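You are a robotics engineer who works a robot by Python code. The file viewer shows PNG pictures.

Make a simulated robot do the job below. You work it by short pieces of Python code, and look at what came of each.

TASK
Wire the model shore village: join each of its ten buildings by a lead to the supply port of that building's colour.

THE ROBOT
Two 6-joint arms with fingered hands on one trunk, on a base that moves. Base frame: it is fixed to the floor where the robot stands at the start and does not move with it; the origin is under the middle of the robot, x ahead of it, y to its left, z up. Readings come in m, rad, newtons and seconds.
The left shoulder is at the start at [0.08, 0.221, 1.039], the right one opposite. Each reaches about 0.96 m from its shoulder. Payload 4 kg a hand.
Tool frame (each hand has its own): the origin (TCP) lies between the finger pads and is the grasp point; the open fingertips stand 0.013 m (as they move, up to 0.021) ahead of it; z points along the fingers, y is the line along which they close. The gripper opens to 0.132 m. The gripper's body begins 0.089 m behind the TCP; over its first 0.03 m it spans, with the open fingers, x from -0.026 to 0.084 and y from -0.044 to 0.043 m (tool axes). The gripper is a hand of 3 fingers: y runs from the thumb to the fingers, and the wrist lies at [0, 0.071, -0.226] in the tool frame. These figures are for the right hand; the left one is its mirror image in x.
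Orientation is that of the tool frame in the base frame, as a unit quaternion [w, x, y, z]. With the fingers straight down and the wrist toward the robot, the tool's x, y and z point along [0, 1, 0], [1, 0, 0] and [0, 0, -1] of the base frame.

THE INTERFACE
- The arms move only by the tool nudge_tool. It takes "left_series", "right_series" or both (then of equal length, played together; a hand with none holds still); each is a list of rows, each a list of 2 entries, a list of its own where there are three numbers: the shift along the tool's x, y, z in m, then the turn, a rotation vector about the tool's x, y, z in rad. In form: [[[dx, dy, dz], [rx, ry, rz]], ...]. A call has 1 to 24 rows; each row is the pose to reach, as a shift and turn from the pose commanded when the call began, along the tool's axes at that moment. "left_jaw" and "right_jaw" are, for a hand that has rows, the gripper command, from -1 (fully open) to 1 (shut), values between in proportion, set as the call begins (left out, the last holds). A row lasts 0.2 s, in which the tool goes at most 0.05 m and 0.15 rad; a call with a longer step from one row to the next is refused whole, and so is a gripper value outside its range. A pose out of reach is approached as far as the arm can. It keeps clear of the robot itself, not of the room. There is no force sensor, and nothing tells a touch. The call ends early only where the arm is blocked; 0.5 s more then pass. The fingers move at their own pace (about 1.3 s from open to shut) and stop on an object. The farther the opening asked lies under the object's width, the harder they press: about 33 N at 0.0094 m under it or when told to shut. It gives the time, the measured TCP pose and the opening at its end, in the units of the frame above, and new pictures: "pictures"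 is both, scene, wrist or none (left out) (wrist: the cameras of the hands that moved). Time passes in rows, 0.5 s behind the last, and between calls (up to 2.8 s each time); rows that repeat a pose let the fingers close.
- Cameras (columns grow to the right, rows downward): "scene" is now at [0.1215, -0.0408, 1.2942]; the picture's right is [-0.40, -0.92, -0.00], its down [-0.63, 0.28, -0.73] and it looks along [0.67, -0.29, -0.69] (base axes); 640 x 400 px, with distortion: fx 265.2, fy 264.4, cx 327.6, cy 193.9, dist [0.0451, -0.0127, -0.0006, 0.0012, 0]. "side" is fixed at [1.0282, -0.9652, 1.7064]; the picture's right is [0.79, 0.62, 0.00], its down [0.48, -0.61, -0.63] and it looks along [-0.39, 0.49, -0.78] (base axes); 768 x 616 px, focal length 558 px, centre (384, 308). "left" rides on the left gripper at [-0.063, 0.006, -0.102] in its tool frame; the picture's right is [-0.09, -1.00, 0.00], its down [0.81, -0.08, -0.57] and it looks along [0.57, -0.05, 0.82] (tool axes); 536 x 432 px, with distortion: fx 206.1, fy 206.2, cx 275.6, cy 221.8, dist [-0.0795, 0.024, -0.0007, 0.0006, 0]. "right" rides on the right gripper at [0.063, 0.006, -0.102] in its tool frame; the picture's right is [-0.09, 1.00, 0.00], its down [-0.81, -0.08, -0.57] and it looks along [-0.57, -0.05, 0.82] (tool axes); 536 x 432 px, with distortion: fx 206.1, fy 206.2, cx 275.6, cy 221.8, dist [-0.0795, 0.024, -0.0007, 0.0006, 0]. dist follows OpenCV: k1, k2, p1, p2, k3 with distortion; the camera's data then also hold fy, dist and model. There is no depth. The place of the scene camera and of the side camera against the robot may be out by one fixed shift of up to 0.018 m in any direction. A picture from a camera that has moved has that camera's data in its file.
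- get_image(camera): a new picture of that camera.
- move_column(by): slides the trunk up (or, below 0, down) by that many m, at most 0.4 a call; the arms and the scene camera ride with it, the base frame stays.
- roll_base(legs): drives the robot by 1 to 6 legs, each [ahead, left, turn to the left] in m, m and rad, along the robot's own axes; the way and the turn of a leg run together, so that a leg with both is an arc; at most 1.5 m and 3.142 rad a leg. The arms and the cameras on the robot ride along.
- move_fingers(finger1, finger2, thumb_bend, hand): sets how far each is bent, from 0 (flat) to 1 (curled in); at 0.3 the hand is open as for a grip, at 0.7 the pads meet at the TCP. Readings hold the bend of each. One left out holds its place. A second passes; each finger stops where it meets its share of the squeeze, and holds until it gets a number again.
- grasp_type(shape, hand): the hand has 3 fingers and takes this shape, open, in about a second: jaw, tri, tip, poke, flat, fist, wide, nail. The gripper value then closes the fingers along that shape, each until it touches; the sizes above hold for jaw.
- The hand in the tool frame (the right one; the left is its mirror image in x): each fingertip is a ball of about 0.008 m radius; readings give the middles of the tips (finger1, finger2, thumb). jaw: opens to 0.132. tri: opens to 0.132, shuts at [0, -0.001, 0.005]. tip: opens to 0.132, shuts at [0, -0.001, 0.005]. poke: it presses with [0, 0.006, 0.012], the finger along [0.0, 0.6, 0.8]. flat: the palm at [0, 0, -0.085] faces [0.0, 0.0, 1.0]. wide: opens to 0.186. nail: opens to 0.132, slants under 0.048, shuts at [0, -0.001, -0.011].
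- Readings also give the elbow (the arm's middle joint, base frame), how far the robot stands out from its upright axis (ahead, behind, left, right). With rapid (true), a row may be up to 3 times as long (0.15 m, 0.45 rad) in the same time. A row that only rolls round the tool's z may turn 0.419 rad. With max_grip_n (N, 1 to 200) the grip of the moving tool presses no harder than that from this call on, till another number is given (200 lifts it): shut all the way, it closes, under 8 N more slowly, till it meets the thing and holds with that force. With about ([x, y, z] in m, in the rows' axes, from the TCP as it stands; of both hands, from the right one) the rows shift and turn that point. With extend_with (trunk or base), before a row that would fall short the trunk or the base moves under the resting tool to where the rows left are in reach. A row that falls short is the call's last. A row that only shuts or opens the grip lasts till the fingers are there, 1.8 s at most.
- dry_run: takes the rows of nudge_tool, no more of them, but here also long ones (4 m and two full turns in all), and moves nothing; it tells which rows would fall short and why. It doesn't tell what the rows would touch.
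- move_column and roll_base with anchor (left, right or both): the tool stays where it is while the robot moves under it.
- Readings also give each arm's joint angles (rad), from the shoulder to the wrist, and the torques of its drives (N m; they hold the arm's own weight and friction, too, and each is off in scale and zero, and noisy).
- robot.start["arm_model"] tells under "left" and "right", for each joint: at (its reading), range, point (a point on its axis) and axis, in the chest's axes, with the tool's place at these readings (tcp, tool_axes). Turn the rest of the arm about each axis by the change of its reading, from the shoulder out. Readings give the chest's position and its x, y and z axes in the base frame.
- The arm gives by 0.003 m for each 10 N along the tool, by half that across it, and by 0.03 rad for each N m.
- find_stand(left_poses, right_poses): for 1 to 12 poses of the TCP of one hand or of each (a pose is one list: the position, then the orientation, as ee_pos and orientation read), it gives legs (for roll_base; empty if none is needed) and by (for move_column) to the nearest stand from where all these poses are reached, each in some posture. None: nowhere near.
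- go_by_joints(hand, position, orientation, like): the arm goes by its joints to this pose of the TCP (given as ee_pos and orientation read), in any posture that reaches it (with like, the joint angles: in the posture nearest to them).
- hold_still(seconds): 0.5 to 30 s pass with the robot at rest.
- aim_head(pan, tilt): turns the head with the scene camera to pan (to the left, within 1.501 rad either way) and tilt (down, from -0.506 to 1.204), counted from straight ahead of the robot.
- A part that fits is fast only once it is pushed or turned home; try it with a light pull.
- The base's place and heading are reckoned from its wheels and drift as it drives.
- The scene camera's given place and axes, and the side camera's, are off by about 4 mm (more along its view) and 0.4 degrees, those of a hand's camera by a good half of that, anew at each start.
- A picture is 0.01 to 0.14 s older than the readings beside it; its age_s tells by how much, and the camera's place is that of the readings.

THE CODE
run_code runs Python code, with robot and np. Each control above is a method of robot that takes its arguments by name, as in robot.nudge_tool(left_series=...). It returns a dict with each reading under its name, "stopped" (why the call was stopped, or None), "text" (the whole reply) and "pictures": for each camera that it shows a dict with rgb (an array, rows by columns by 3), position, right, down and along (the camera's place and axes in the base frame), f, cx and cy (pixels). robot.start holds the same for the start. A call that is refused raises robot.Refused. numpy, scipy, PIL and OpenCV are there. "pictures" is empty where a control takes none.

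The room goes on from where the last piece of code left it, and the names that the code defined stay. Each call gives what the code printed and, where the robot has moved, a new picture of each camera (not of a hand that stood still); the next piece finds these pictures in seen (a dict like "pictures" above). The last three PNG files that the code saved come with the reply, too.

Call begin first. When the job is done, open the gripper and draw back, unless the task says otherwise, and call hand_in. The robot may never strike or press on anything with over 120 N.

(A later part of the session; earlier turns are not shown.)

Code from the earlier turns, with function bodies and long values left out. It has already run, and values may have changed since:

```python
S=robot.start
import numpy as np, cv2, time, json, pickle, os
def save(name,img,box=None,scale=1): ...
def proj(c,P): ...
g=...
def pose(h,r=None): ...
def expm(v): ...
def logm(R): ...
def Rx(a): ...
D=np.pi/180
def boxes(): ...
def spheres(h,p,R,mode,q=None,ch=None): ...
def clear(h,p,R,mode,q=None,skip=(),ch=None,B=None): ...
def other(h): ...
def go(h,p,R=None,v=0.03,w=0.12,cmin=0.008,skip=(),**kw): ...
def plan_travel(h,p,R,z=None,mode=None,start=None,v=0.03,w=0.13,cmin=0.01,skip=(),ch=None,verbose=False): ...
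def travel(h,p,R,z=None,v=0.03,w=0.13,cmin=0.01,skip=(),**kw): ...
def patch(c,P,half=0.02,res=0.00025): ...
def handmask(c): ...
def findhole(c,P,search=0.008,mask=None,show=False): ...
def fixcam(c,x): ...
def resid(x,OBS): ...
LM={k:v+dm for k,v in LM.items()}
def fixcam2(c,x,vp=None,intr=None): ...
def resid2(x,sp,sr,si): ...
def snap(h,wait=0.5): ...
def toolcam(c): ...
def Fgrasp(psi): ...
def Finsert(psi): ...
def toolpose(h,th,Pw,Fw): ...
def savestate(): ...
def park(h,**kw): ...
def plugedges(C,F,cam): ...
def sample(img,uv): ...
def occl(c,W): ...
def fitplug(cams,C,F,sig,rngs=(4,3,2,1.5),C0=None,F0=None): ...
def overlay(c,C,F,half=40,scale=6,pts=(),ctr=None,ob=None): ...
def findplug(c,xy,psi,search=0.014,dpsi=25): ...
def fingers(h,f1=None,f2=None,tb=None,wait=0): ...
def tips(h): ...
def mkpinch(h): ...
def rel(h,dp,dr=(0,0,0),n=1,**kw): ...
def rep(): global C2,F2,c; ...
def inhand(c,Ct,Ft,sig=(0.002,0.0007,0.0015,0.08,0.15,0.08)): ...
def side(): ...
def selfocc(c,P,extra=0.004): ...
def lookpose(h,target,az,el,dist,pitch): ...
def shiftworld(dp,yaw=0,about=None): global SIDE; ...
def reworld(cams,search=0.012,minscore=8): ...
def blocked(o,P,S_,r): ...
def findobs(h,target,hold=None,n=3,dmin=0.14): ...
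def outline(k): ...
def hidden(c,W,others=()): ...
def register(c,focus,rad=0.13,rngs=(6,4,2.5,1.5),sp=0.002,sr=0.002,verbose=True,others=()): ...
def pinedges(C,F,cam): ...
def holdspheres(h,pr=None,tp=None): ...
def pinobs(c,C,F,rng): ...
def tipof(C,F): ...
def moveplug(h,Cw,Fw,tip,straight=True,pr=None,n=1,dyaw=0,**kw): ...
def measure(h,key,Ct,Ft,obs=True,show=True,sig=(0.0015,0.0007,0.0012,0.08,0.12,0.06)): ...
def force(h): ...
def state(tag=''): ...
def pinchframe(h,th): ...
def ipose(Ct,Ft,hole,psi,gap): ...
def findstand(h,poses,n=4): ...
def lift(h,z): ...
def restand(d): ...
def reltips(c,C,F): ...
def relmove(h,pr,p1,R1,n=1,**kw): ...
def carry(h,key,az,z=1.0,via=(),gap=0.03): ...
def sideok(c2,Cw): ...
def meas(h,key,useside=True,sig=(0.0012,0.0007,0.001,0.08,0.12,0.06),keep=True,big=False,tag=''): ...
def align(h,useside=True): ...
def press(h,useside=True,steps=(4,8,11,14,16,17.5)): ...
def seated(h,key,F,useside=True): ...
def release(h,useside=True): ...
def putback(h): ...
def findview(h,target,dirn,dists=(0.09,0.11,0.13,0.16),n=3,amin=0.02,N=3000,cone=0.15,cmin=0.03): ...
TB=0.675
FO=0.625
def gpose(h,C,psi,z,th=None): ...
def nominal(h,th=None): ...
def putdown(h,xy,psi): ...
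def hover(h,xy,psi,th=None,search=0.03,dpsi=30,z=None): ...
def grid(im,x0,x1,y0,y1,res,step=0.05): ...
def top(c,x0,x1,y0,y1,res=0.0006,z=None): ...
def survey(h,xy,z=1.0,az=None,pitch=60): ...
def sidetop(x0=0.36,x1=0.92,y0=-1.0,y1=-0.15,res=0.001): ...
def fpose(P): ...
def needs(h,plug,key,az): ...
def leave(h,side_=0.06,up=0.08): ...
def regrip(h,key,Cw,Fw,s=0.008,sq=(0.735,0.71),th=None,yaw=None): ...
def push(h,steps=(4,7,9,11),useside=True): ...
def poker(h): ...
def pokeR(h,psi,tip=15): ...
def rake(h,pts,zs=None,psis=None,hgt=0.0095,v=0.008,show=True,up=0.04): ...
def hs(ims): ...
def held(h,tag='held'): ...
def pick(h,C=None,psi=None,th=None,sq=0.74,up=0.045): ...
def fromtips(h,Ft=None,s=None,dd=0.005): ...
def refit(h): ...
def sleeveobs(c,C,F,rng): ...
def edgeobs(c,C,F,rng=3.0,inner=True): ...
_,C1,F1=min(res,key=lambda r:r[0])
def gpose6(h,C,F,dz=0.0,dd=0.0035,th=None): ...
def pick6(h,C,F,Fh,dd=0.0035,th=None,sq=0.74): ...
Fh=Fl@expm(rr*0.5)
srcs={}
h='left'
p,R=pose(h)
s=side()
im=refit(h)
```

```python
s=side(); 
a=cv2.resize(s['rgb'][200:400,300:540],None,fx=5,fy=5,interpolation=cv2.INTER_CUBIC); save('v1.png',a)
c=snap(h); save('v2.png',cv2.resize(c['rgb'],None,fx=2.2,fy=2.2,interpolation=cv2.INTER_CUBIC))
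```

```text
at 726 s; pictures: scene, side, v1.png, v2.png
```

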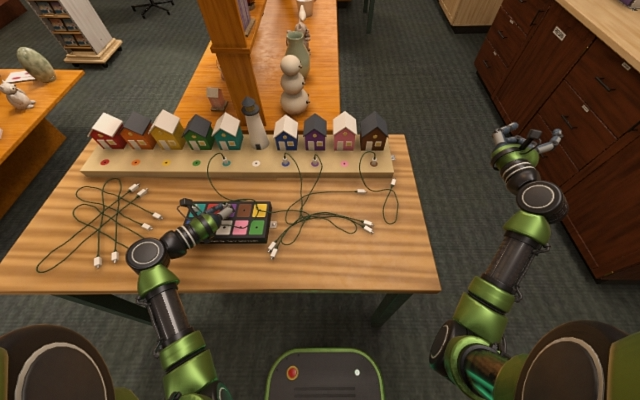

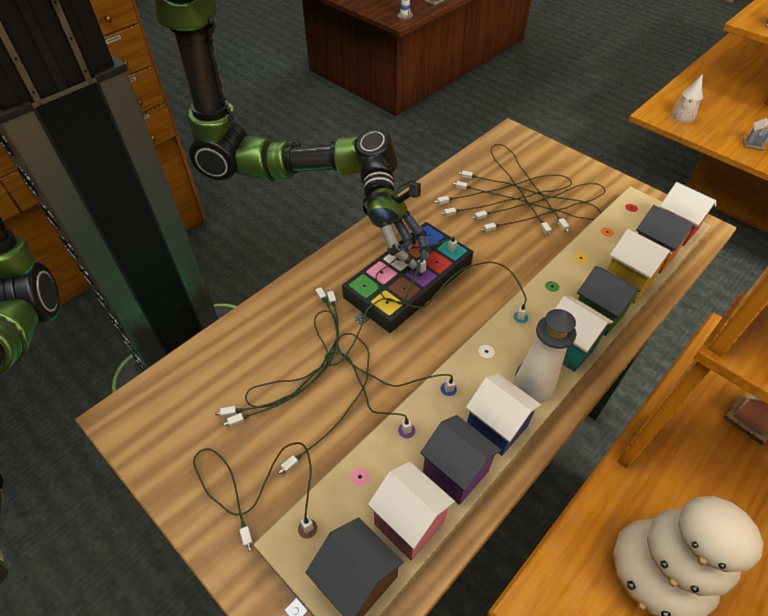

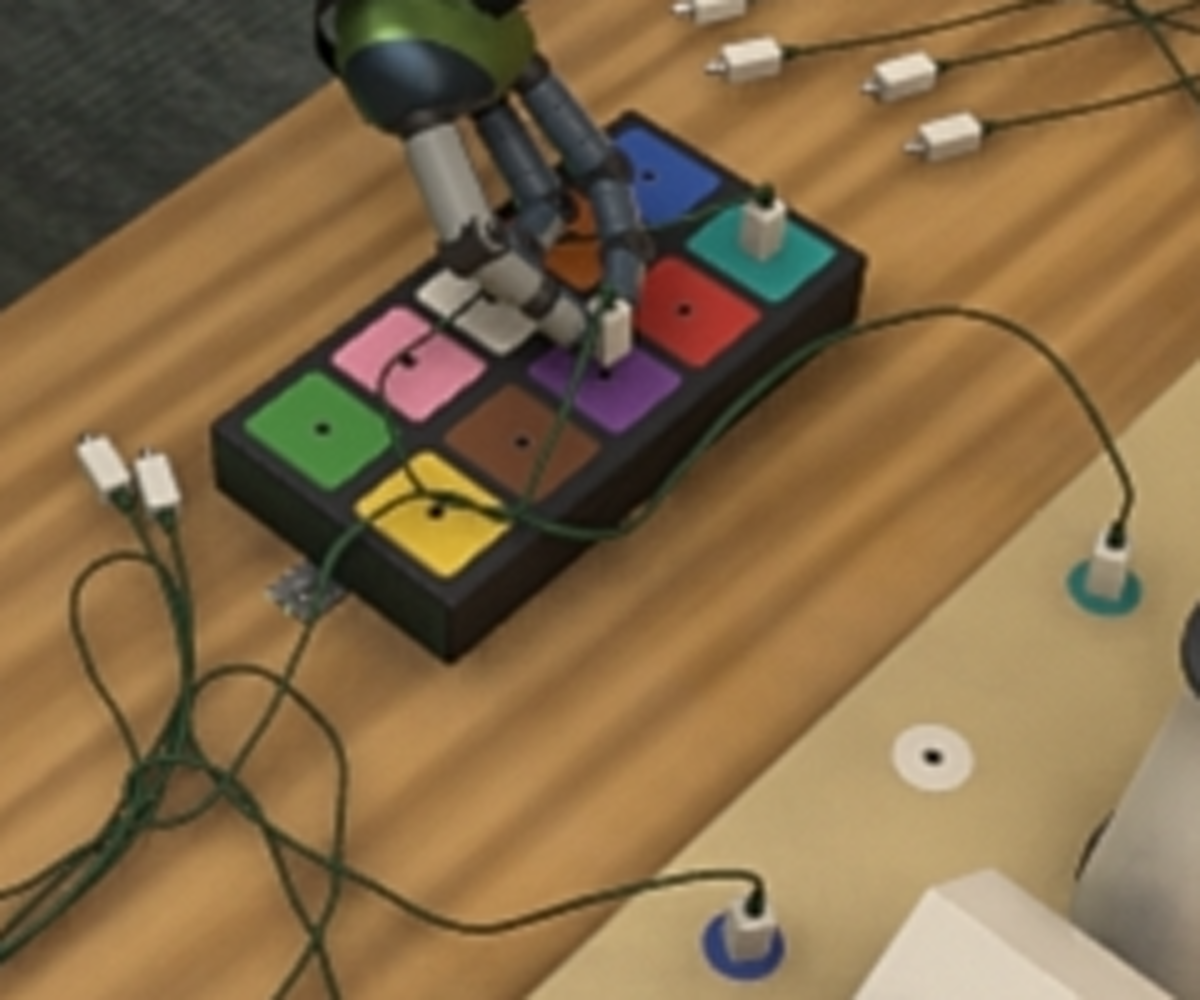

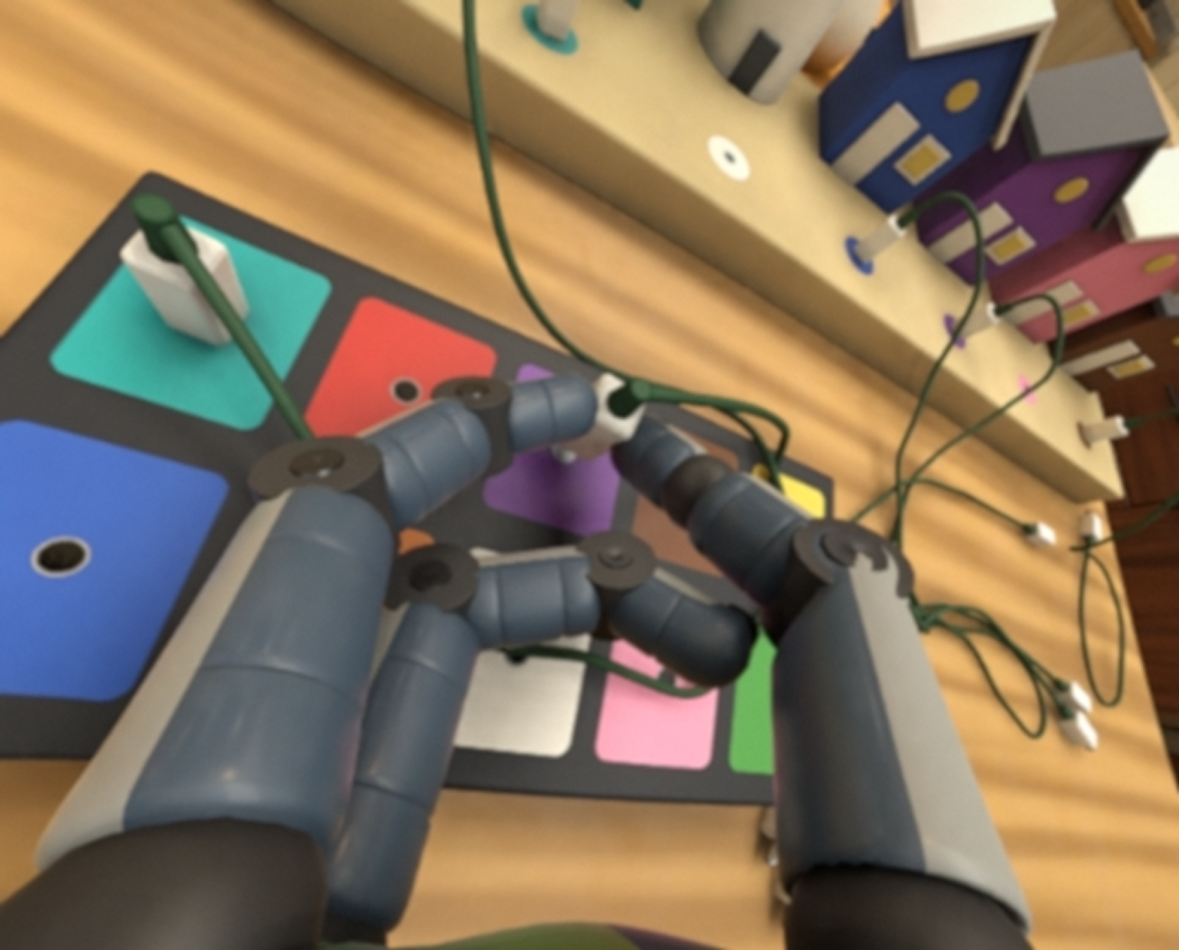

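```python
m=meas(h,'Spurple'); 
if np.linalg.norm(m['err'][:2])>0.0008:
    print('err',m['err'])
ok=press(h); print(ok)
```

```text
reg 103 [-0.9  0.   0.4] own [-2.1  1.1  3.3] [-3.   1.4] | +side(29) [-1.1  0.8  3.5] [-1.   0.7] rms 0.96 d [ 0.   0.1 -0.1] [1. 1. 0.] tq [8.6 8.9]
err [-0.0011  0.0008  0.0035]
 4.0 reg 111 [-1.1  0.7  0.9] own [ 2.3  5.2 -3.2] [ 7.6 16.2] | +side(28) [-0.4  0.6 -1.9] [5.7 7.4] rms 0.87 d [-2.  -2.4 -1.6] [ 5. -5.  8.] tq [7.8 7.8]
      hand sank -4.2
 8.0 reg 112 [-0.8  0.8 -0.5] own [ 1.4  0.6 -6. ] [ 2.6 -2.9] | +side(24) [-2.4 -3.8 -3.7] [ -4.2 -11.7] rms 1.32 d [-1.8 -0.8 -0.5] [ -1.   1. -13.] tq [5.4 5.8]
      hand sank -6.1
11.0 reg 110 [-1.3  0.8 -0.4] own [ 2.4  0.5 -6.1] [ 7.8 -1.8] | +side(23) [-3.  -3.7 -4.1] [ -4.3 -11. ] rms 1.25 d [-1.7 -1.1 -0.8] [ -2.   1. -13.] tq [3.2 3.9]
      hand sank -6.4
14.0 reg 98 [-1.4  0.7  0.5] own [ -0.7   1.5 -11.9] [-3.8  3.4] | +side(29) [-7.4  4.9 -9.1] [-15.6   9.3] rms 1.40 d [-2.4  0.  -2.1] [ 2. 17.  5.] tq [6.5 7.2]
      hand sank -12.7
NOT IN
False
at 733 s; pictures: scene, left, side, m.png
```

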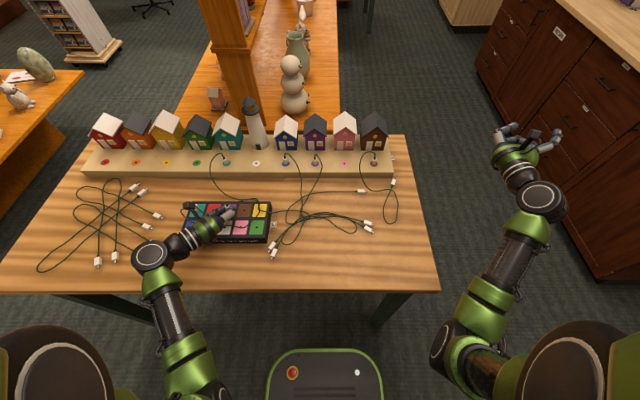

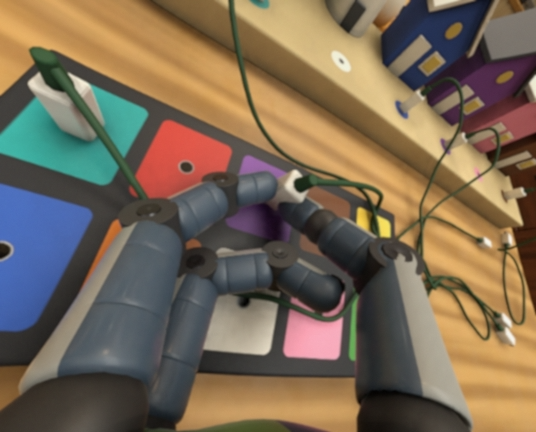

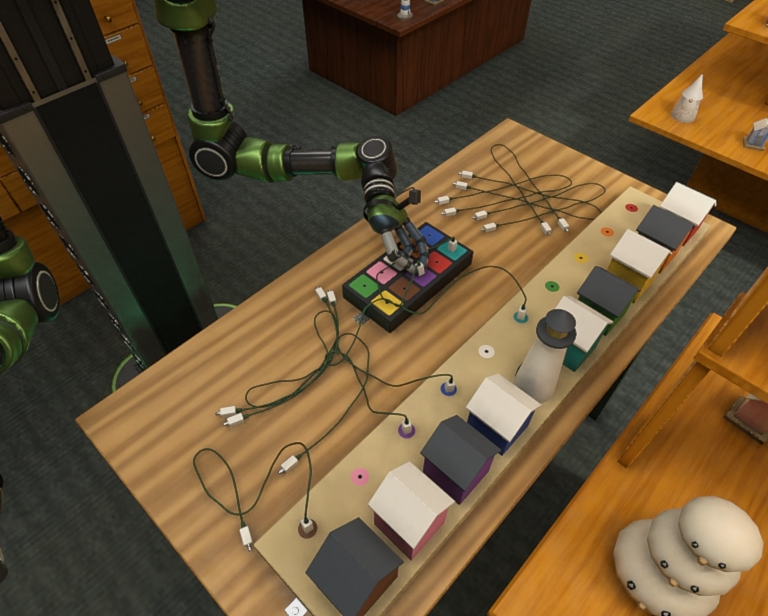

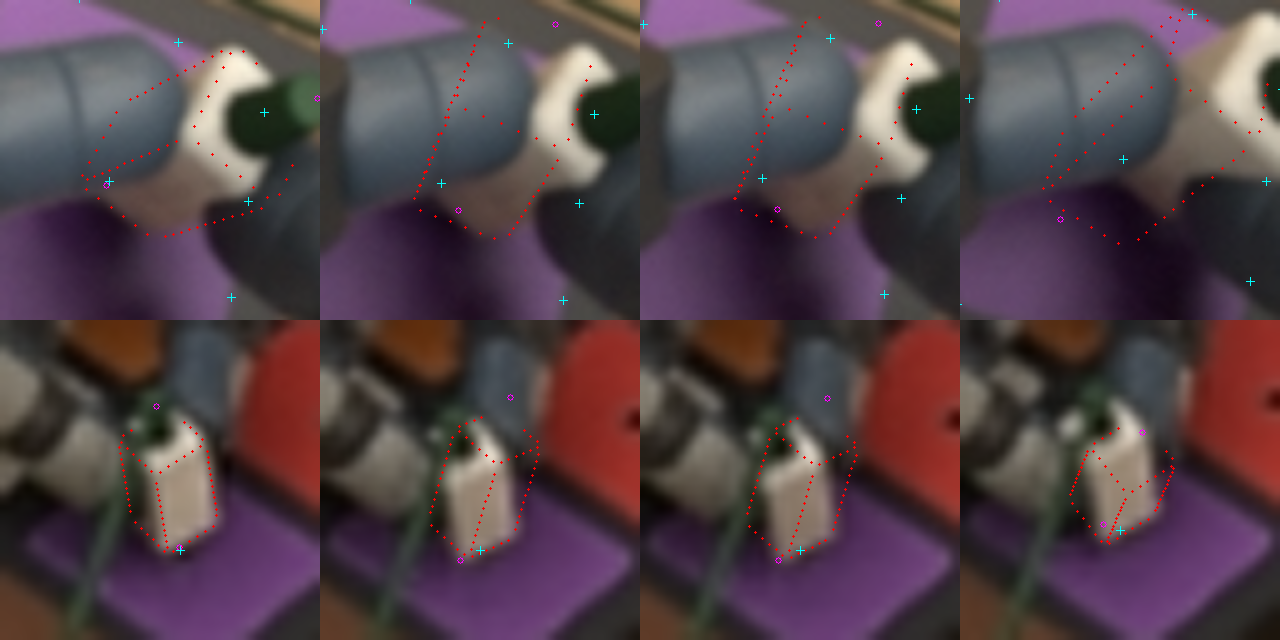

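```python
tp=tips(h); print('gap',1000*np.linalg.norm(tp[0]-tp[2]))
def multifit(cams,C0,F0,n=40,sp=0.003,sr=0.3,sig=(0.004,0.004,0.004,0.5,0.5,0.5),seed=0):
    rs=np.random.RandomState(seed); res=[]
    for i in range(n):
        C1=C0+rs.randn(3)*sp*(i>0); F1=F0@expm(rs.randn(3)*sr*(i>0))
        try: C_,F_,info=fitplug(cams,C1,F1,sig)
        except Exception as e: continue
        sc=0
        for c,o in zip(cams,info['ob']):
            e=((proj(c,o['P']@F_.T+C_)-o['uv'])*o['n']).sum(1); sc+=(o['w']*np.exp(-e*e/0.5)).sum()
        res.append((sc,C_,F_,info))
    res.sort(key=lambda r:-r[0]); return res
key='Spurple'; H=LM[key]
c2=register(snap(h),key,verbose=False); s2=side(); s2['hid']=sideok(c2,H)
pp,RR=c2['pose']; C0,F0=pp+RR@g.Ct,RR@g.Ft
res=multifit([c2,s2],C0+[0,0,0.004],F0,n=60)
for sc,C_,F_,info in res[:6]: print(round(sc,1),((tipof(C_,F_)-H)*1000).round(1),(F_[:2,0]/D).round(1),((C_-H)*1000).round(1))
_,Cw,Fw,_=res[0]
save('v1.png',hs([overlay(c2,Cw,Fw,40,7,pts=[H]),overlay(s2,Cw,Fw,20,14,pts=[H])]))
print(((tips(h)@RR.T+pp-H)*1000).round(1))
```

```text
gap 20.775466300422718
41.4 [ 0.9  0.4 -3.2] [7.4 6.7] [-1.9 -2.2 18.5]
41.2 [ 1.9  0.4 -2.1] [8.2 7.9] [-1.2 -2.6 19.4]
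41.1 [-0.6  0.8 -3.3] [3.5 9.4] [-1.9 -2.9 18.3]
40.3 [-0.6  0.8 -3.4] [3.2 9.6] [-1.8 -2.9 18.2]
39.7 [-0.6  0.6 -3.2] [3.6 9. ] [-2.  -2.9 18.5]
39.5 [-0.6  0.6 -3.2] [3.7 9. ] [-2.  -2.8 18.5]
[[ -2.3   9.8  19.3]
 [-52.2 -14.2  38.1]
 [ -8.1  -9.8  16. ]]
at 733 s; pictures: scene, side, v1.png
```

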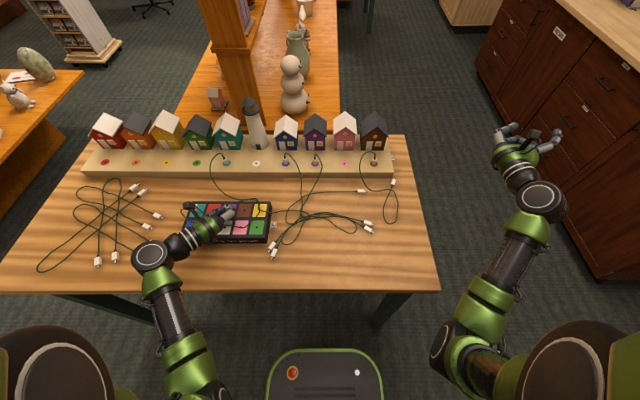

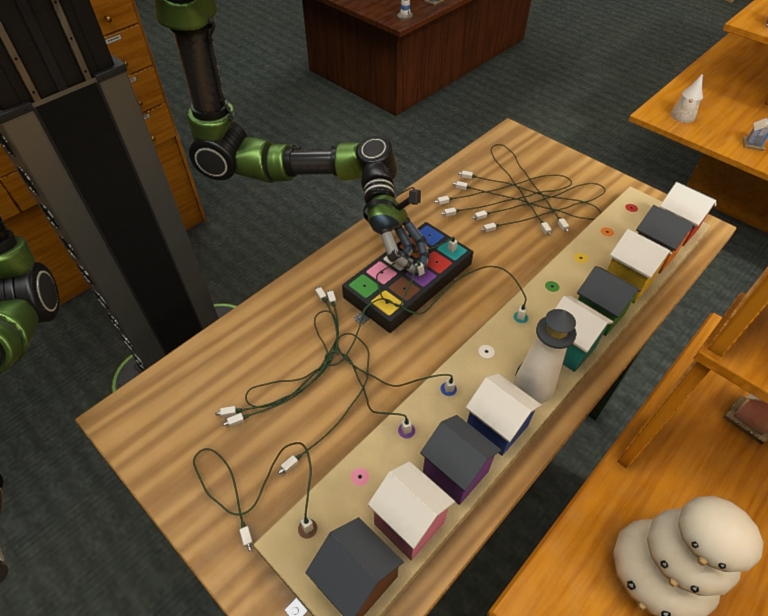

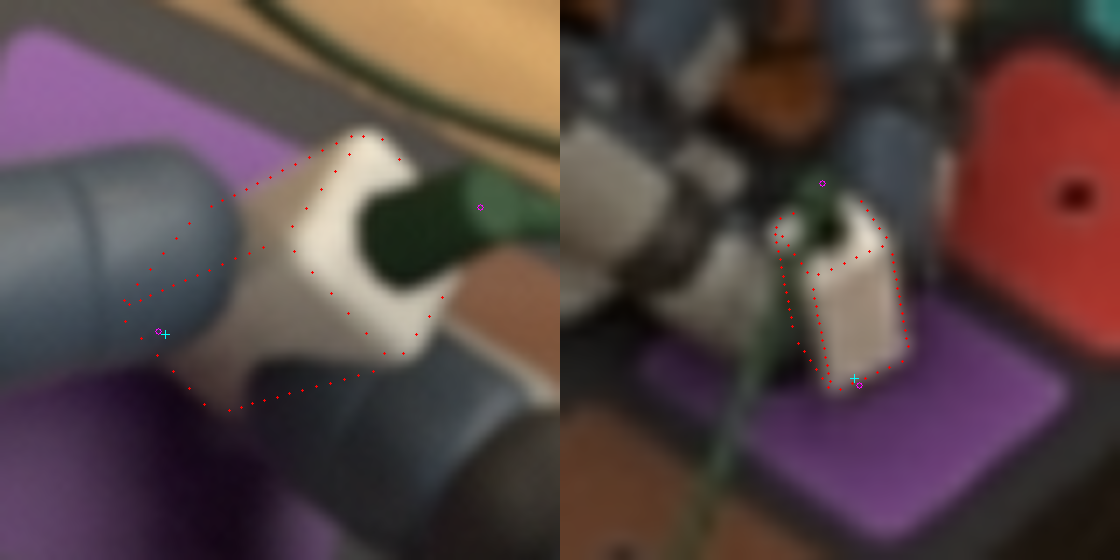

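```python
def track(h,key,Cw,Fw,n=20,tag='',sp=0.0015,sr=0.12):
    H=LM[key]; c2=register(snap(h),key,verbose=False); s2=side(); s2['hid']=sideok(c2,H); pp,RR=c2['pose']
    res=multifit([c2,s2],Cw,Fw,n=n,sp=sp,sr=sr); k=[r for r in res if r[0]>res[0][0]-2.0]
    Cw=np.mean([r[1] for r in k],0); Fw=res[0][2]@expm(np.mean([logm(res[0][2].T@r[2]) for r in k],0))
    tp=tips(h); print(tag,'sc %.1f n%d'%(res[0][0],len(k)),'tip',((tipof(Cw,Fw)-H)*1000).round(1),'lean',(Fw[:2,0]/D).round(1),'C',((Cw-H)*1000).round(1),'tips',((tp@RR.T+pp-H)*1000)[[0,2]].round(1).tolist(),'gap %.1f'%(1000*np.linalg.norm(tp[0]-tp[2])),'tq',np.array(g.r[h+'_joint torques'])[[1,3]].round(1))
    g.im=np.vstack([overlay(c2,Cw,Fw,40,4,pts=[H]),overlay(s2,Cw,Fw,16,10,pts=[H])]); g.c2=c2
    return Cw,Fw
rel(h,[0.0016,0.0024,0.0012],n=3)
Cw,Fw=track(h,key,Cw,Fw); save('m.png',g.im)
```

```text
sc 43.7 n7 tip [-0.2  0.7 -3.2] lean [-0.8  8.8] C [ 0.1 -2.7 18.5] tips [[0.5, 9.6, 20.0], [-6.1, -10.9, 16.9]] gap 21.7 tq [7.  7.4]
at 735 s; pictures: scene, side, m.png
```

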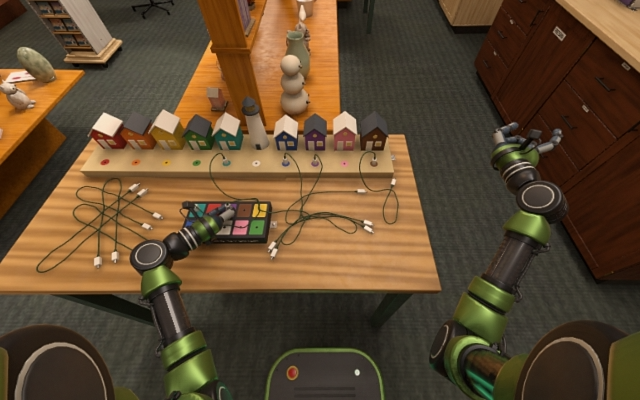

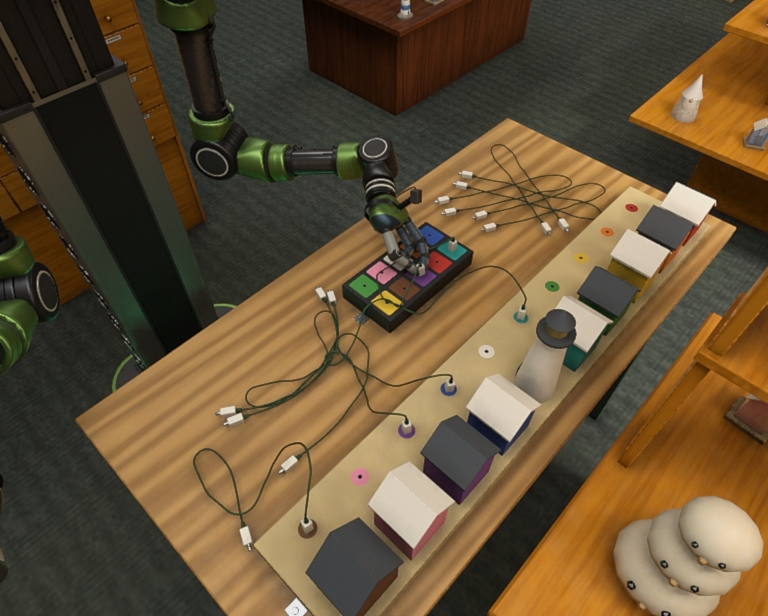

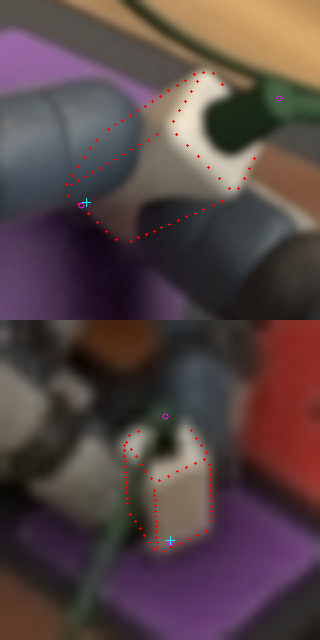

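```python
print(g.r['left_finger bends'] if 'left_finger bends' in g.r else [k for k in g.r.keys()])
rel(h,[0.0,0.0025,0.0005],n=3)
Cw,Fw=track(h,key,Cw,Fw); save('m.png',g.im)
```

```text
['stopped', 'text', 't', 'left_ee_pos', 'left_orientation', 'left_grip_width', 'left_shape', 'left_bend', 'left_fingertips', 'left_joint angles', 'left_joint torques', 'left_elbow', 'right_ee_pos', 'right_orientation', 'right_grip_width', 'right_shape', 'right_bend', 'right_fingertips', 'right_joint angles', 'right_joint torques', 'right_elbow', 'trunk travel left (down, up)', 'robot x, y, heading', 'stands out', 'chest position', 'chest axes', 'head pan, tilt', 'pictures']
 sc 44.5 n12 tip [-0.8  0.6 -3.1] lean [-3.9  8. ] C [ 0.7 -2.4 18.6] tips [[-0.1, 9.5, 19.8], [-5.7, -9.7, 16.7]] gap 20.2 tq [9.2 8. ]
at 736 s; pictures: scene, side, m.png
```

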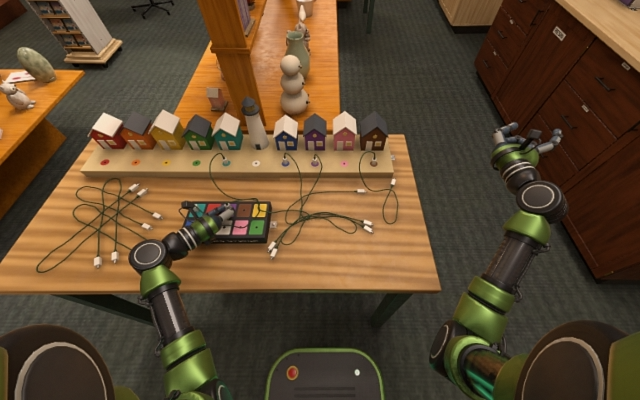

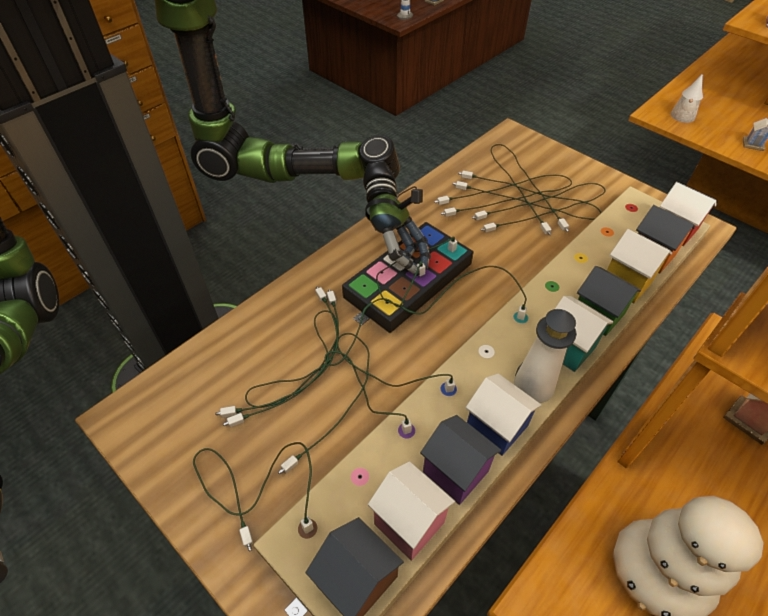

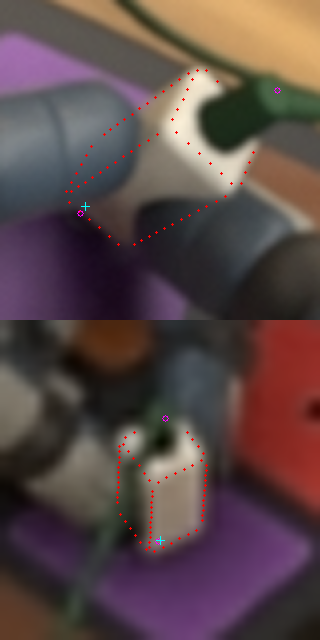

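```python
c2=g.c2; pp,RR=c2['pose']; tw=tips(h)@RR.T+pp
print('tips in plug frame',((tw-Cw)@Fw*1000).round(1), g.r['left_bend'], g.r['left_fingertips'])
print('yaw',np.arctan2(Fw[1,2],Fw[0,2])/D, 'shift',c2['shift'], 'tcp',pose(h)[0]-H, pp-H)
def ballpts(c,P,r=0.008):
    v=P-c['position']; v/=np.linalg.norm(v); a=np.cross(v,[0,0,1.]); a/=np.linalg.norm(a); b=np.cross(v,a)
    return [P+r*(a*np.cos(t)+b*np.sin(t)) for t in np.arange(0,6.28,0.5)]
s2=side()
save('v1.png',hs([overlay(c2,Cw,Fw,55,6,pts=[H]+ballpts(c2,tw[0])+ballpts(c2,tw[2])),overlay(s2,Cw,Fw,25,13,pts=[H]+ballpts(s2,tw[0])+ballpts(s2,tw[2]))]))
```

```text
tips in plug frame [[  0.5  10.8  -5.4]
 [-17.4 -26.  -45.9]
 [  1.2  -9.3  -2.8]] [0.73, 1.0, 0.65] [[-0.0116, 0.002, 0.0021], [0.0117, -0.0224, -0.0446], [0.0002, -0.0144, 0.0033]]
yaw -22.776735607343674 shift [-0.0013  0.001   0.0003  0.0008  0.0019 -0.0001] tcp [-0.0079  0.0043  0.0125] [-0.0087  0.0044  0.0133]
at 736 s; pictures: v1.png
```

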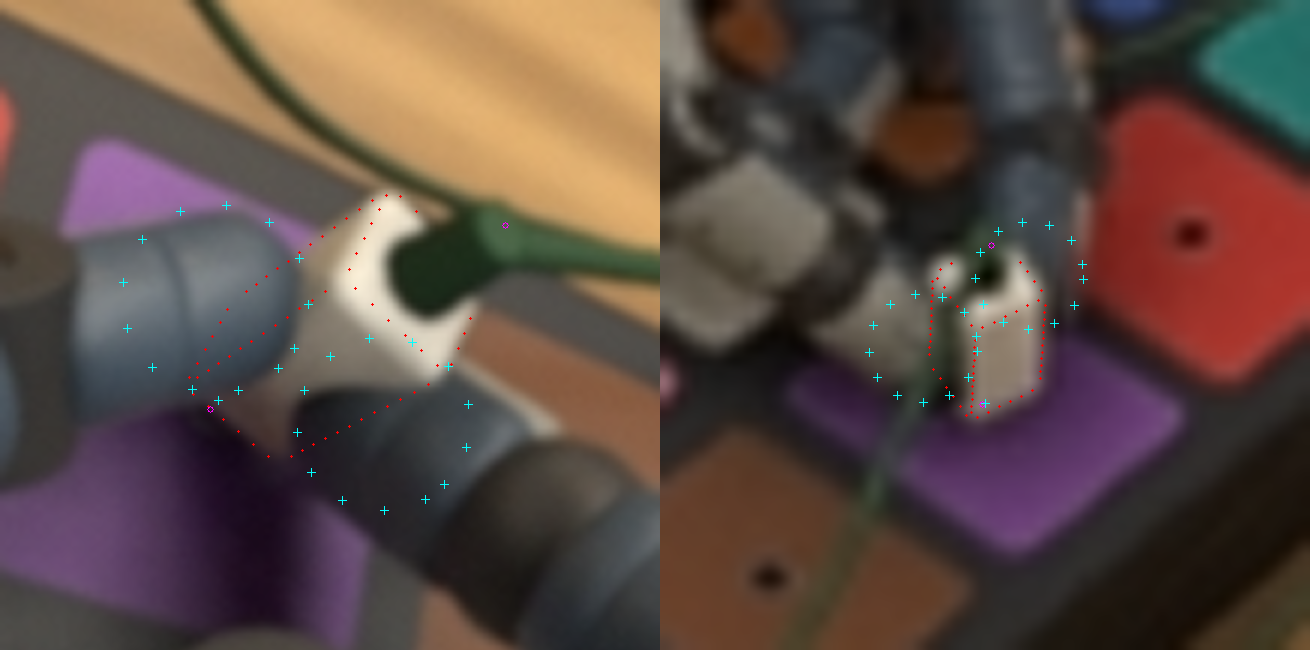

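```python
print(TB,FO)
rel(h,[-0.0005,-0.003,0.001],n=2); Cw,Fw=track(h,key,Cw,Fw,n=10); ims=[g.im]
rel(h,[0,0,0.004],n=2); Cw,Fw=track(h,key,Cw+[0,0,0.003],Fw,n=15); ims.append(g.im)
rel(h,[0,0,0.005],n=2); Cw,Fw=track(h,key,Cw+[0,0,0.005],Fw,n=20); ims.append(g.im)
print(g.r['left_bend']); save('m.png',np.hstack(ims))
```

```text
0.675 0.625
 sc 43.0 n7 tip [-0.6  0.8 -3.2] lean [-3.   9.7] C [ 0.5 -3.  18.5] tips [[-0.3, 9.5, 20.4], [-5.9, -10.7, 17.2]] gap 21.2 tq [8.2 9. ]
 sc 43.3 n7 tip [-0.3 -0.8  1.7] lean [-1.9  9.4] C [ 0.4 -4.4 23.4] tips [[-0.5, 7.8, 25.1], [-6.2, -12.4, 21.9]] gap 21.2 tq [8.9 8.6]
 sc 41.5 n17 tip [ 0.1 -0.9  6.7] lean [-2.   8.3] C [ 0.9 -4.1 28.5] tips [[0.1, 8.4, 30.4], [-5.5, -11.8, 27.3]] gap 21.2 tq [8.3 9.1]
[0.73, 1.0, 0.66]
at 740 s; pictures: scene, left, side, m.png
```

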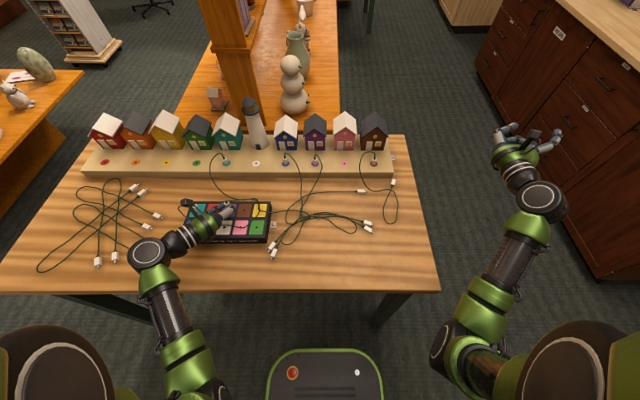

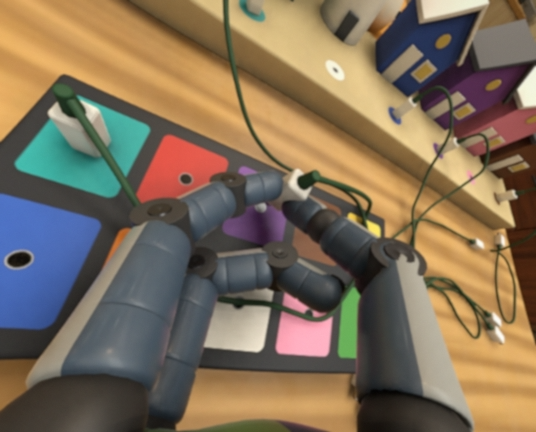

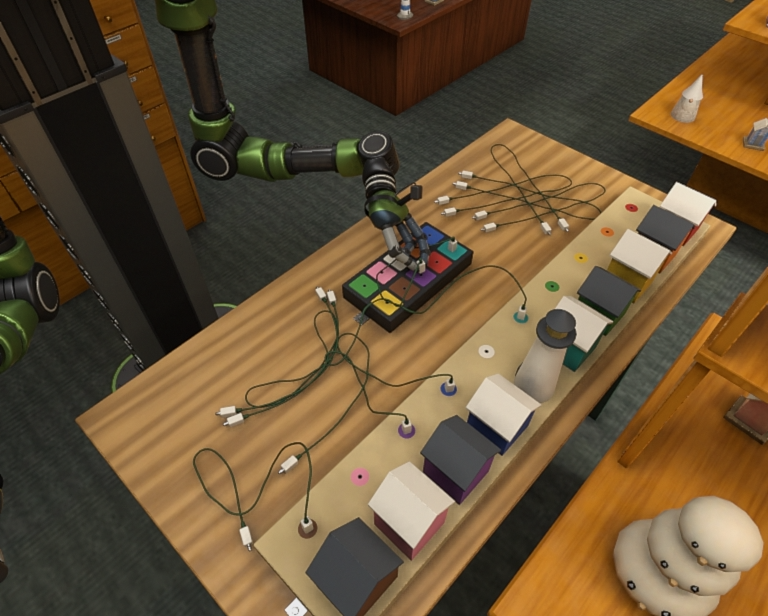

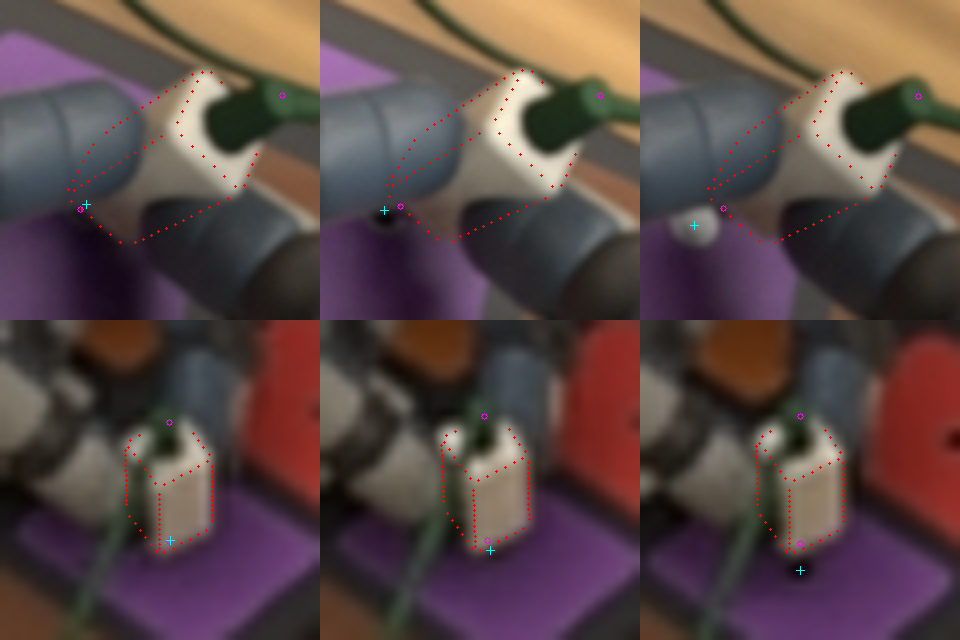

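```python
def setgrip(Cw,Fw):
    pp,RR=g.c2['pose']; g.Ct,g.Ft=RR.T@(Cw-pp),RR.T@Fw
def predict(h):
    pp,RR=pose(h); return pp+RR@g.Ct,RR@g.Ft
setgrip(Cw,Fw); ims=[]
for it,z in enumerate([0.005,0.0025]):
    moveplug(h,Cw,Fw,H+[0,0,z],pr=g.c2['pose'],n=3)
    Cw,Fw=track(h,key,*predict(h),n=24); setgrip(Cw,Fw); ims.append(g.im)
p,R=pose(h); print(clear(h,p+[0,0,-0.012],R,'pinch'))
save('m.png',np.hstack(ims))
```

```text
sc 40.3 n13 tip [-0.1  2.   5.6] lean [0.3 2.6] C [-0.2  0.9 27.6] tips [[-1.3, 13.0, 27.5], [-6.9, -7.5, 27.2]] gap 21.2 tq [8.7 8.9]
 sc 40.2 n12 tip [-0.8 -1.3  1.4] lean [-2.2 -0.3] C [ 0.1 -1.2 23.4] tips [[-0.5, 11.1, 22.9], [-6.1, -9.3, 23.6]] gap 21.2 tq [8.6 8.9]
(-0.0102191474269414, 'supply', 11)
at 743 s; pictures: scene, left, side, m.png
```

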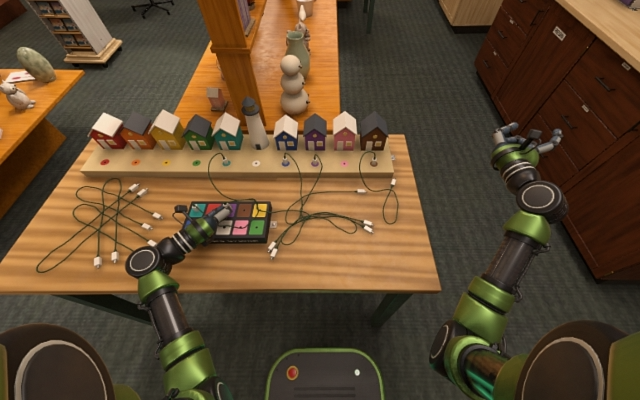

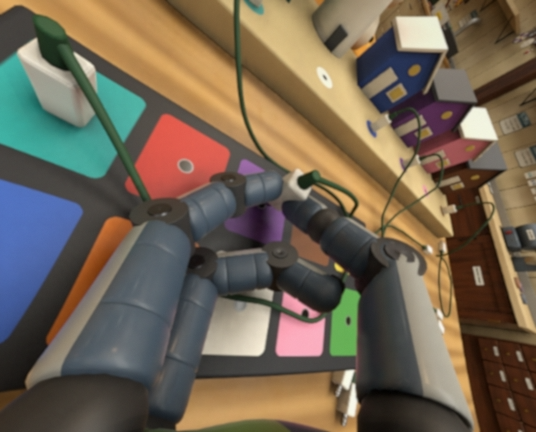

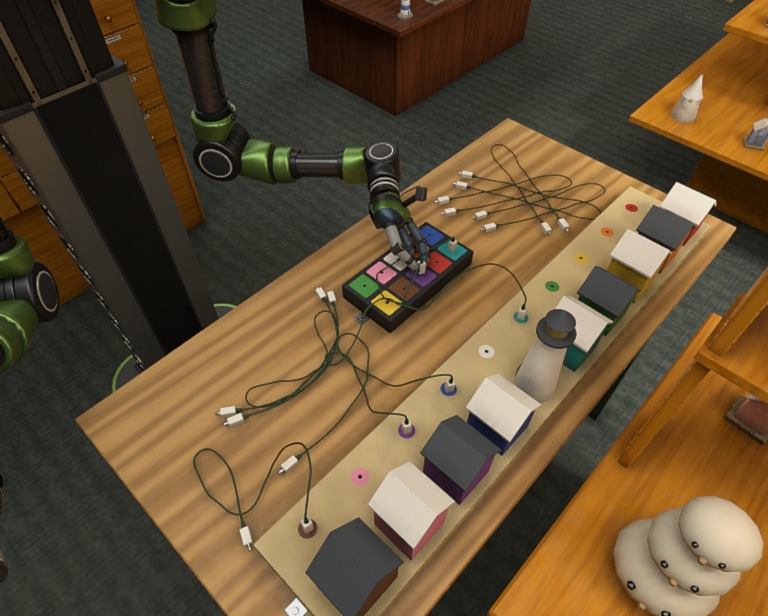

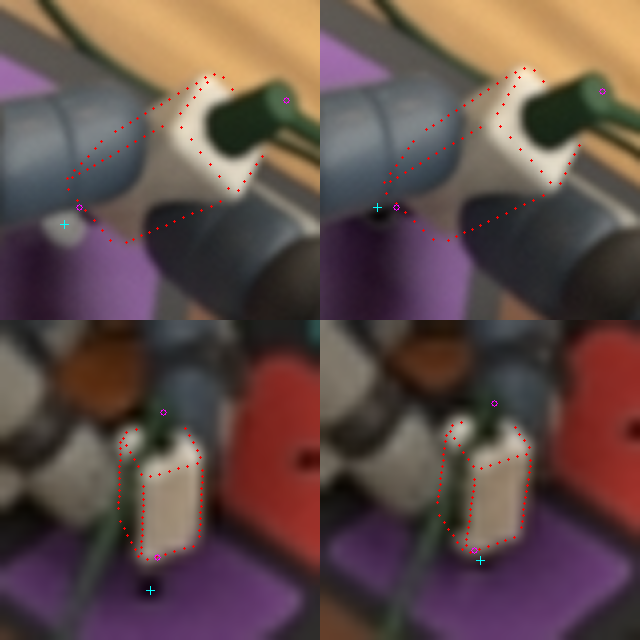

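```python
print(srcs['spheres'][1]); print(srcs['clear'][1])
p,R=pose(h); S=spheres(h,'pinch') if True else None
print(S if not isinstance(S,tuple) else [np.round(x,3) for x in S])
```

```text
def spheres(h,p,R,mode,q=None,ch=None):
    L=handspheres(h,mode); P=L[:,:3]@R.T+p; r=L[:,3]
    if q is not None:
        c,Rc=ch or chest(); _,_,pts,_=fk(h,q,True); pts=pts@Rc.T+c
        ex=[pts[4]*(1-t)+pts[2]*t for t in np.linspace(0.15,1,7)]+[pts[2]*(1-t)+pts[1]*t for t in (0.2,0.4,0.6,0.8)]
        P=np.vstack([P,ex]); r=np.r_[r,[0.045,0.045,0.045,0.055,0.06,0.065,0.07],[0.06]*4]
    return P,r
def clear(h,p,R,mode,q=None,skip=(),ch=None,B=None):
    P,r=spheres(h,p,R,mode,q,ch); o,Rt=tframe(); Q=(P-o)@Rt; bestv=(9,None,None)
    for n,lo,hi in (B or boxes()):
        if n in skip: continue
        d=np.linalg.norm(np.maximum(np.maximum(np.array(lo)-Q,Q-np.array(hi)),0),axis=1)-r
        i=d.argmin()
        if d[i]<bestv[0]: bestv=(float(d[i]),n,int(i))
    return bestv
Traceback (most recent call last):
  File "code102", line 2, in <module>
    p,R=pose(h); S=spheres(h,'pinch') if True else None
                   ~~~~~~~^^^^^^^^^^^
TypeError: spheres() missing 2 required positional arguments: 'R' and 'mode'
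at 743 s; pictures: none, as the robot has not moved
```

```python
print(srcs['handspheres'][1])
p,R=pose(h); P,r=spheres(h,p,R,'pinch')
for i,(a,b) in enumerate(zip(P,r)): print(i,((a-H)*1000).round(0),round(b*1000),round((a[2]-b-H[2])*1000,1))
print([b for b in boxes() if b[0] in('supply','Steal')])
```

```text
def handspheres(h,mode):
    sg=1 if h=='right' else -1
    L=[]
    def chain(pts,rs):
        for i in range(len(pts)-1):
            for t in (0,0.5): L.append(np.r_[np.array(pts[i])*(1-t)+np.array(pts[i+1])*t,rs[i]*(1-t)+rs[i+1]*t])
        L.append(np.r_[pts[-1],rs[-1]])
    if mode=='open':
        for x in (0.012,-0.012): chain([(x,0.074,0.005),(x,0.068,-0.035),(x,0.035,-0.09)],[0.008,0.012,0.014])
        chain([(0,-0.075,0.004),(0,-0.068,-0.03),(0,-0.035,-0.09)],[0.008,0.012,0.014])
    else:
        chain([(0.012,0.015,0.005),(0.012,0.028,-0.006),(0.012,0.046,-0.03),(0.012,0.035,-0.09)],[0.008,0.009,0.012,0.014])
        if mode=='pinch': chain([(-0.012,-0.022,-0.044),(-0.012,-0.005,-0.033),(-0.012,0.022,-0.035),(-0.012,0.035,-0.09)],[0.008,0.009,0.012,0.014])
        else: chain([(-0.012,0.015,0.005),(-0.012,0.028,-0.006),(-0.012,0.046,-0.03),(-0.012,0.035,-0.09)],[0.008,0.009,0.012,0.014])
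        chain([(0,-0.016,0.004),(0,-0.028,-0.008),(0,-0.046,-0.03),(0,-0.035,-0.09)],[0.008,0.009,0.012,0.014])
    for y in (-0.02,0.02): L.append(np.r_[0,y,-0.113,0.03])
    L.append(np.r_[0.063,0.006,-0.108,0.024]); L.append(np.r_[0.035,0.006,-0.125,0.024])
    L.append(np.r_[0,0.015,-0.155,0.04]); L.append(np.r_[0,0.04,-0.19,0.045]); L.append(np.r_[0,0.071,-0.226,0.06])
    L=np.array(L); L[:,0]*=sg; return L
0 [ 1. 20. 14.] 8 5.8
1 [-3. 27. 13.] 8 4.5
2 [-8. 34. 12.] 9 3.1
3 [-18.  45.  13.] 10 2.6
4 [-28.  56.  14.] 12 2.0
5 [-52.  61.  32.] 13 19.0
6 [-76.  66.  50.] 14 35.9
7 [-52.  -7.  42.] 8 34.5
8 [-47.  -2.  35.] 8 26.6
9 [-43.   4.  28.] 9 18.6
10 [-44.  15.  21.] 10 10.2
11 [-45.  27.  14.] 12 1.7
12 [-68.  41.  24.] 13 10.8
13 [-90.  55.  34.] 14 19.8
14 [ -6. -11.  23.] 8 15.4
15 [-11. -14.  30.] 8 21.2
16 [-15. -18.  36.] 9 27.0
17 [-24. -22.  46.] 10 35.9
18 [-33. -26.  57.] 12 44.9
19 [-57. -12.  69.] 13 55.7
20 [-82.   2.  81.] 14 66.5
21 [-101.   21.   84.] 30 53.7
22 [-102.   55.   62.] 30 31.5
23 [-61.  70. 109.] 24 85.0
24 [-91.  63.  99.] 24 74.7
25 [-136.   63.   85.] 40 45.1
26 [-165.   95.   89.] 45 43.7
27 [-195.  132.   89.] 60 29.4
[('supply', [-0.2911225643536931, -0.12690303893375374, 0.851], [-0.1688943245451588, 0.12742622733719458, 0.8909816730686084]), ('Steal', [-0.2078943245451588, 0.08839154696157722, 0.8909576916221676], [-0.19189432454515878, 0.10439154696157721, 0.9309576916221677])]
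at 743 s; pictures: none, as the robot has not moved
```

```python
def moveplug2(h,Cw,Fw,tip,lean,pr,n=3):
    p,R=pr; a=Fw[:,0]; t=np.array([lean[0]*D,lean[1]*D,-1.]); t/=np.linalg.norm(t); ax=np.cross(a,t); Rv=expm(ax/max(1e-9,np.linalg.norm(ax))*np.arccos(np.clip(a@t,-1,1)))
    p1=np.array(tip)+Rv@(p-tipof(Cw,Fw)); return relmove(h,pr,p1,Rv@R,n=n)
moveplug2(h,Cw,Fw,H+[-0.0003,0.0003,0.002],(-3,3.5),g.c2['pose'])
Cw,Fw=track(h,key,*predict(h),n=24); ims=[g.im]; setgrip(Cw,Fw)
e=tipof(Cw,Fw)-H-[-0.0003,0.0003,0]
rel(h,[-e[0]*0.8,-e[1]*0.8,-e[2]+0.0005],n=2); rel(h,[0,0,-0.004],n=3)
Cw,Fw=track(h,key,*predict(h),n=24); ims.append(g.im)
p,R=pose(h); print(clear(h,p,R,'pinch')); save('m.png',np.hstack(ims))
```

```text
sc 39.9 n16 tip [-0.9  2.   2.3] lean [-2.8  4.4] C [ 0.1  0.3 24.2] tips [[-0.6, 12.6, 24.6], [-6.2, -7.9, 24.0]] gap 21.2 tq [8.8 9. ]
 sc 39.8 n20 tip [-0.2 -0.8 -0.8] lean [-2.4  2.3] C [ 0.7 -1.6 21.2] tips [[0.2, 10.8, 22.0], [-5.5, -9.3, 20.4]] gap 21.0 tq [6.9 6.5]
(0.0016531562330761689, 'supply', 11)
at 747 s; pictures: scene, left, side, m.png
```

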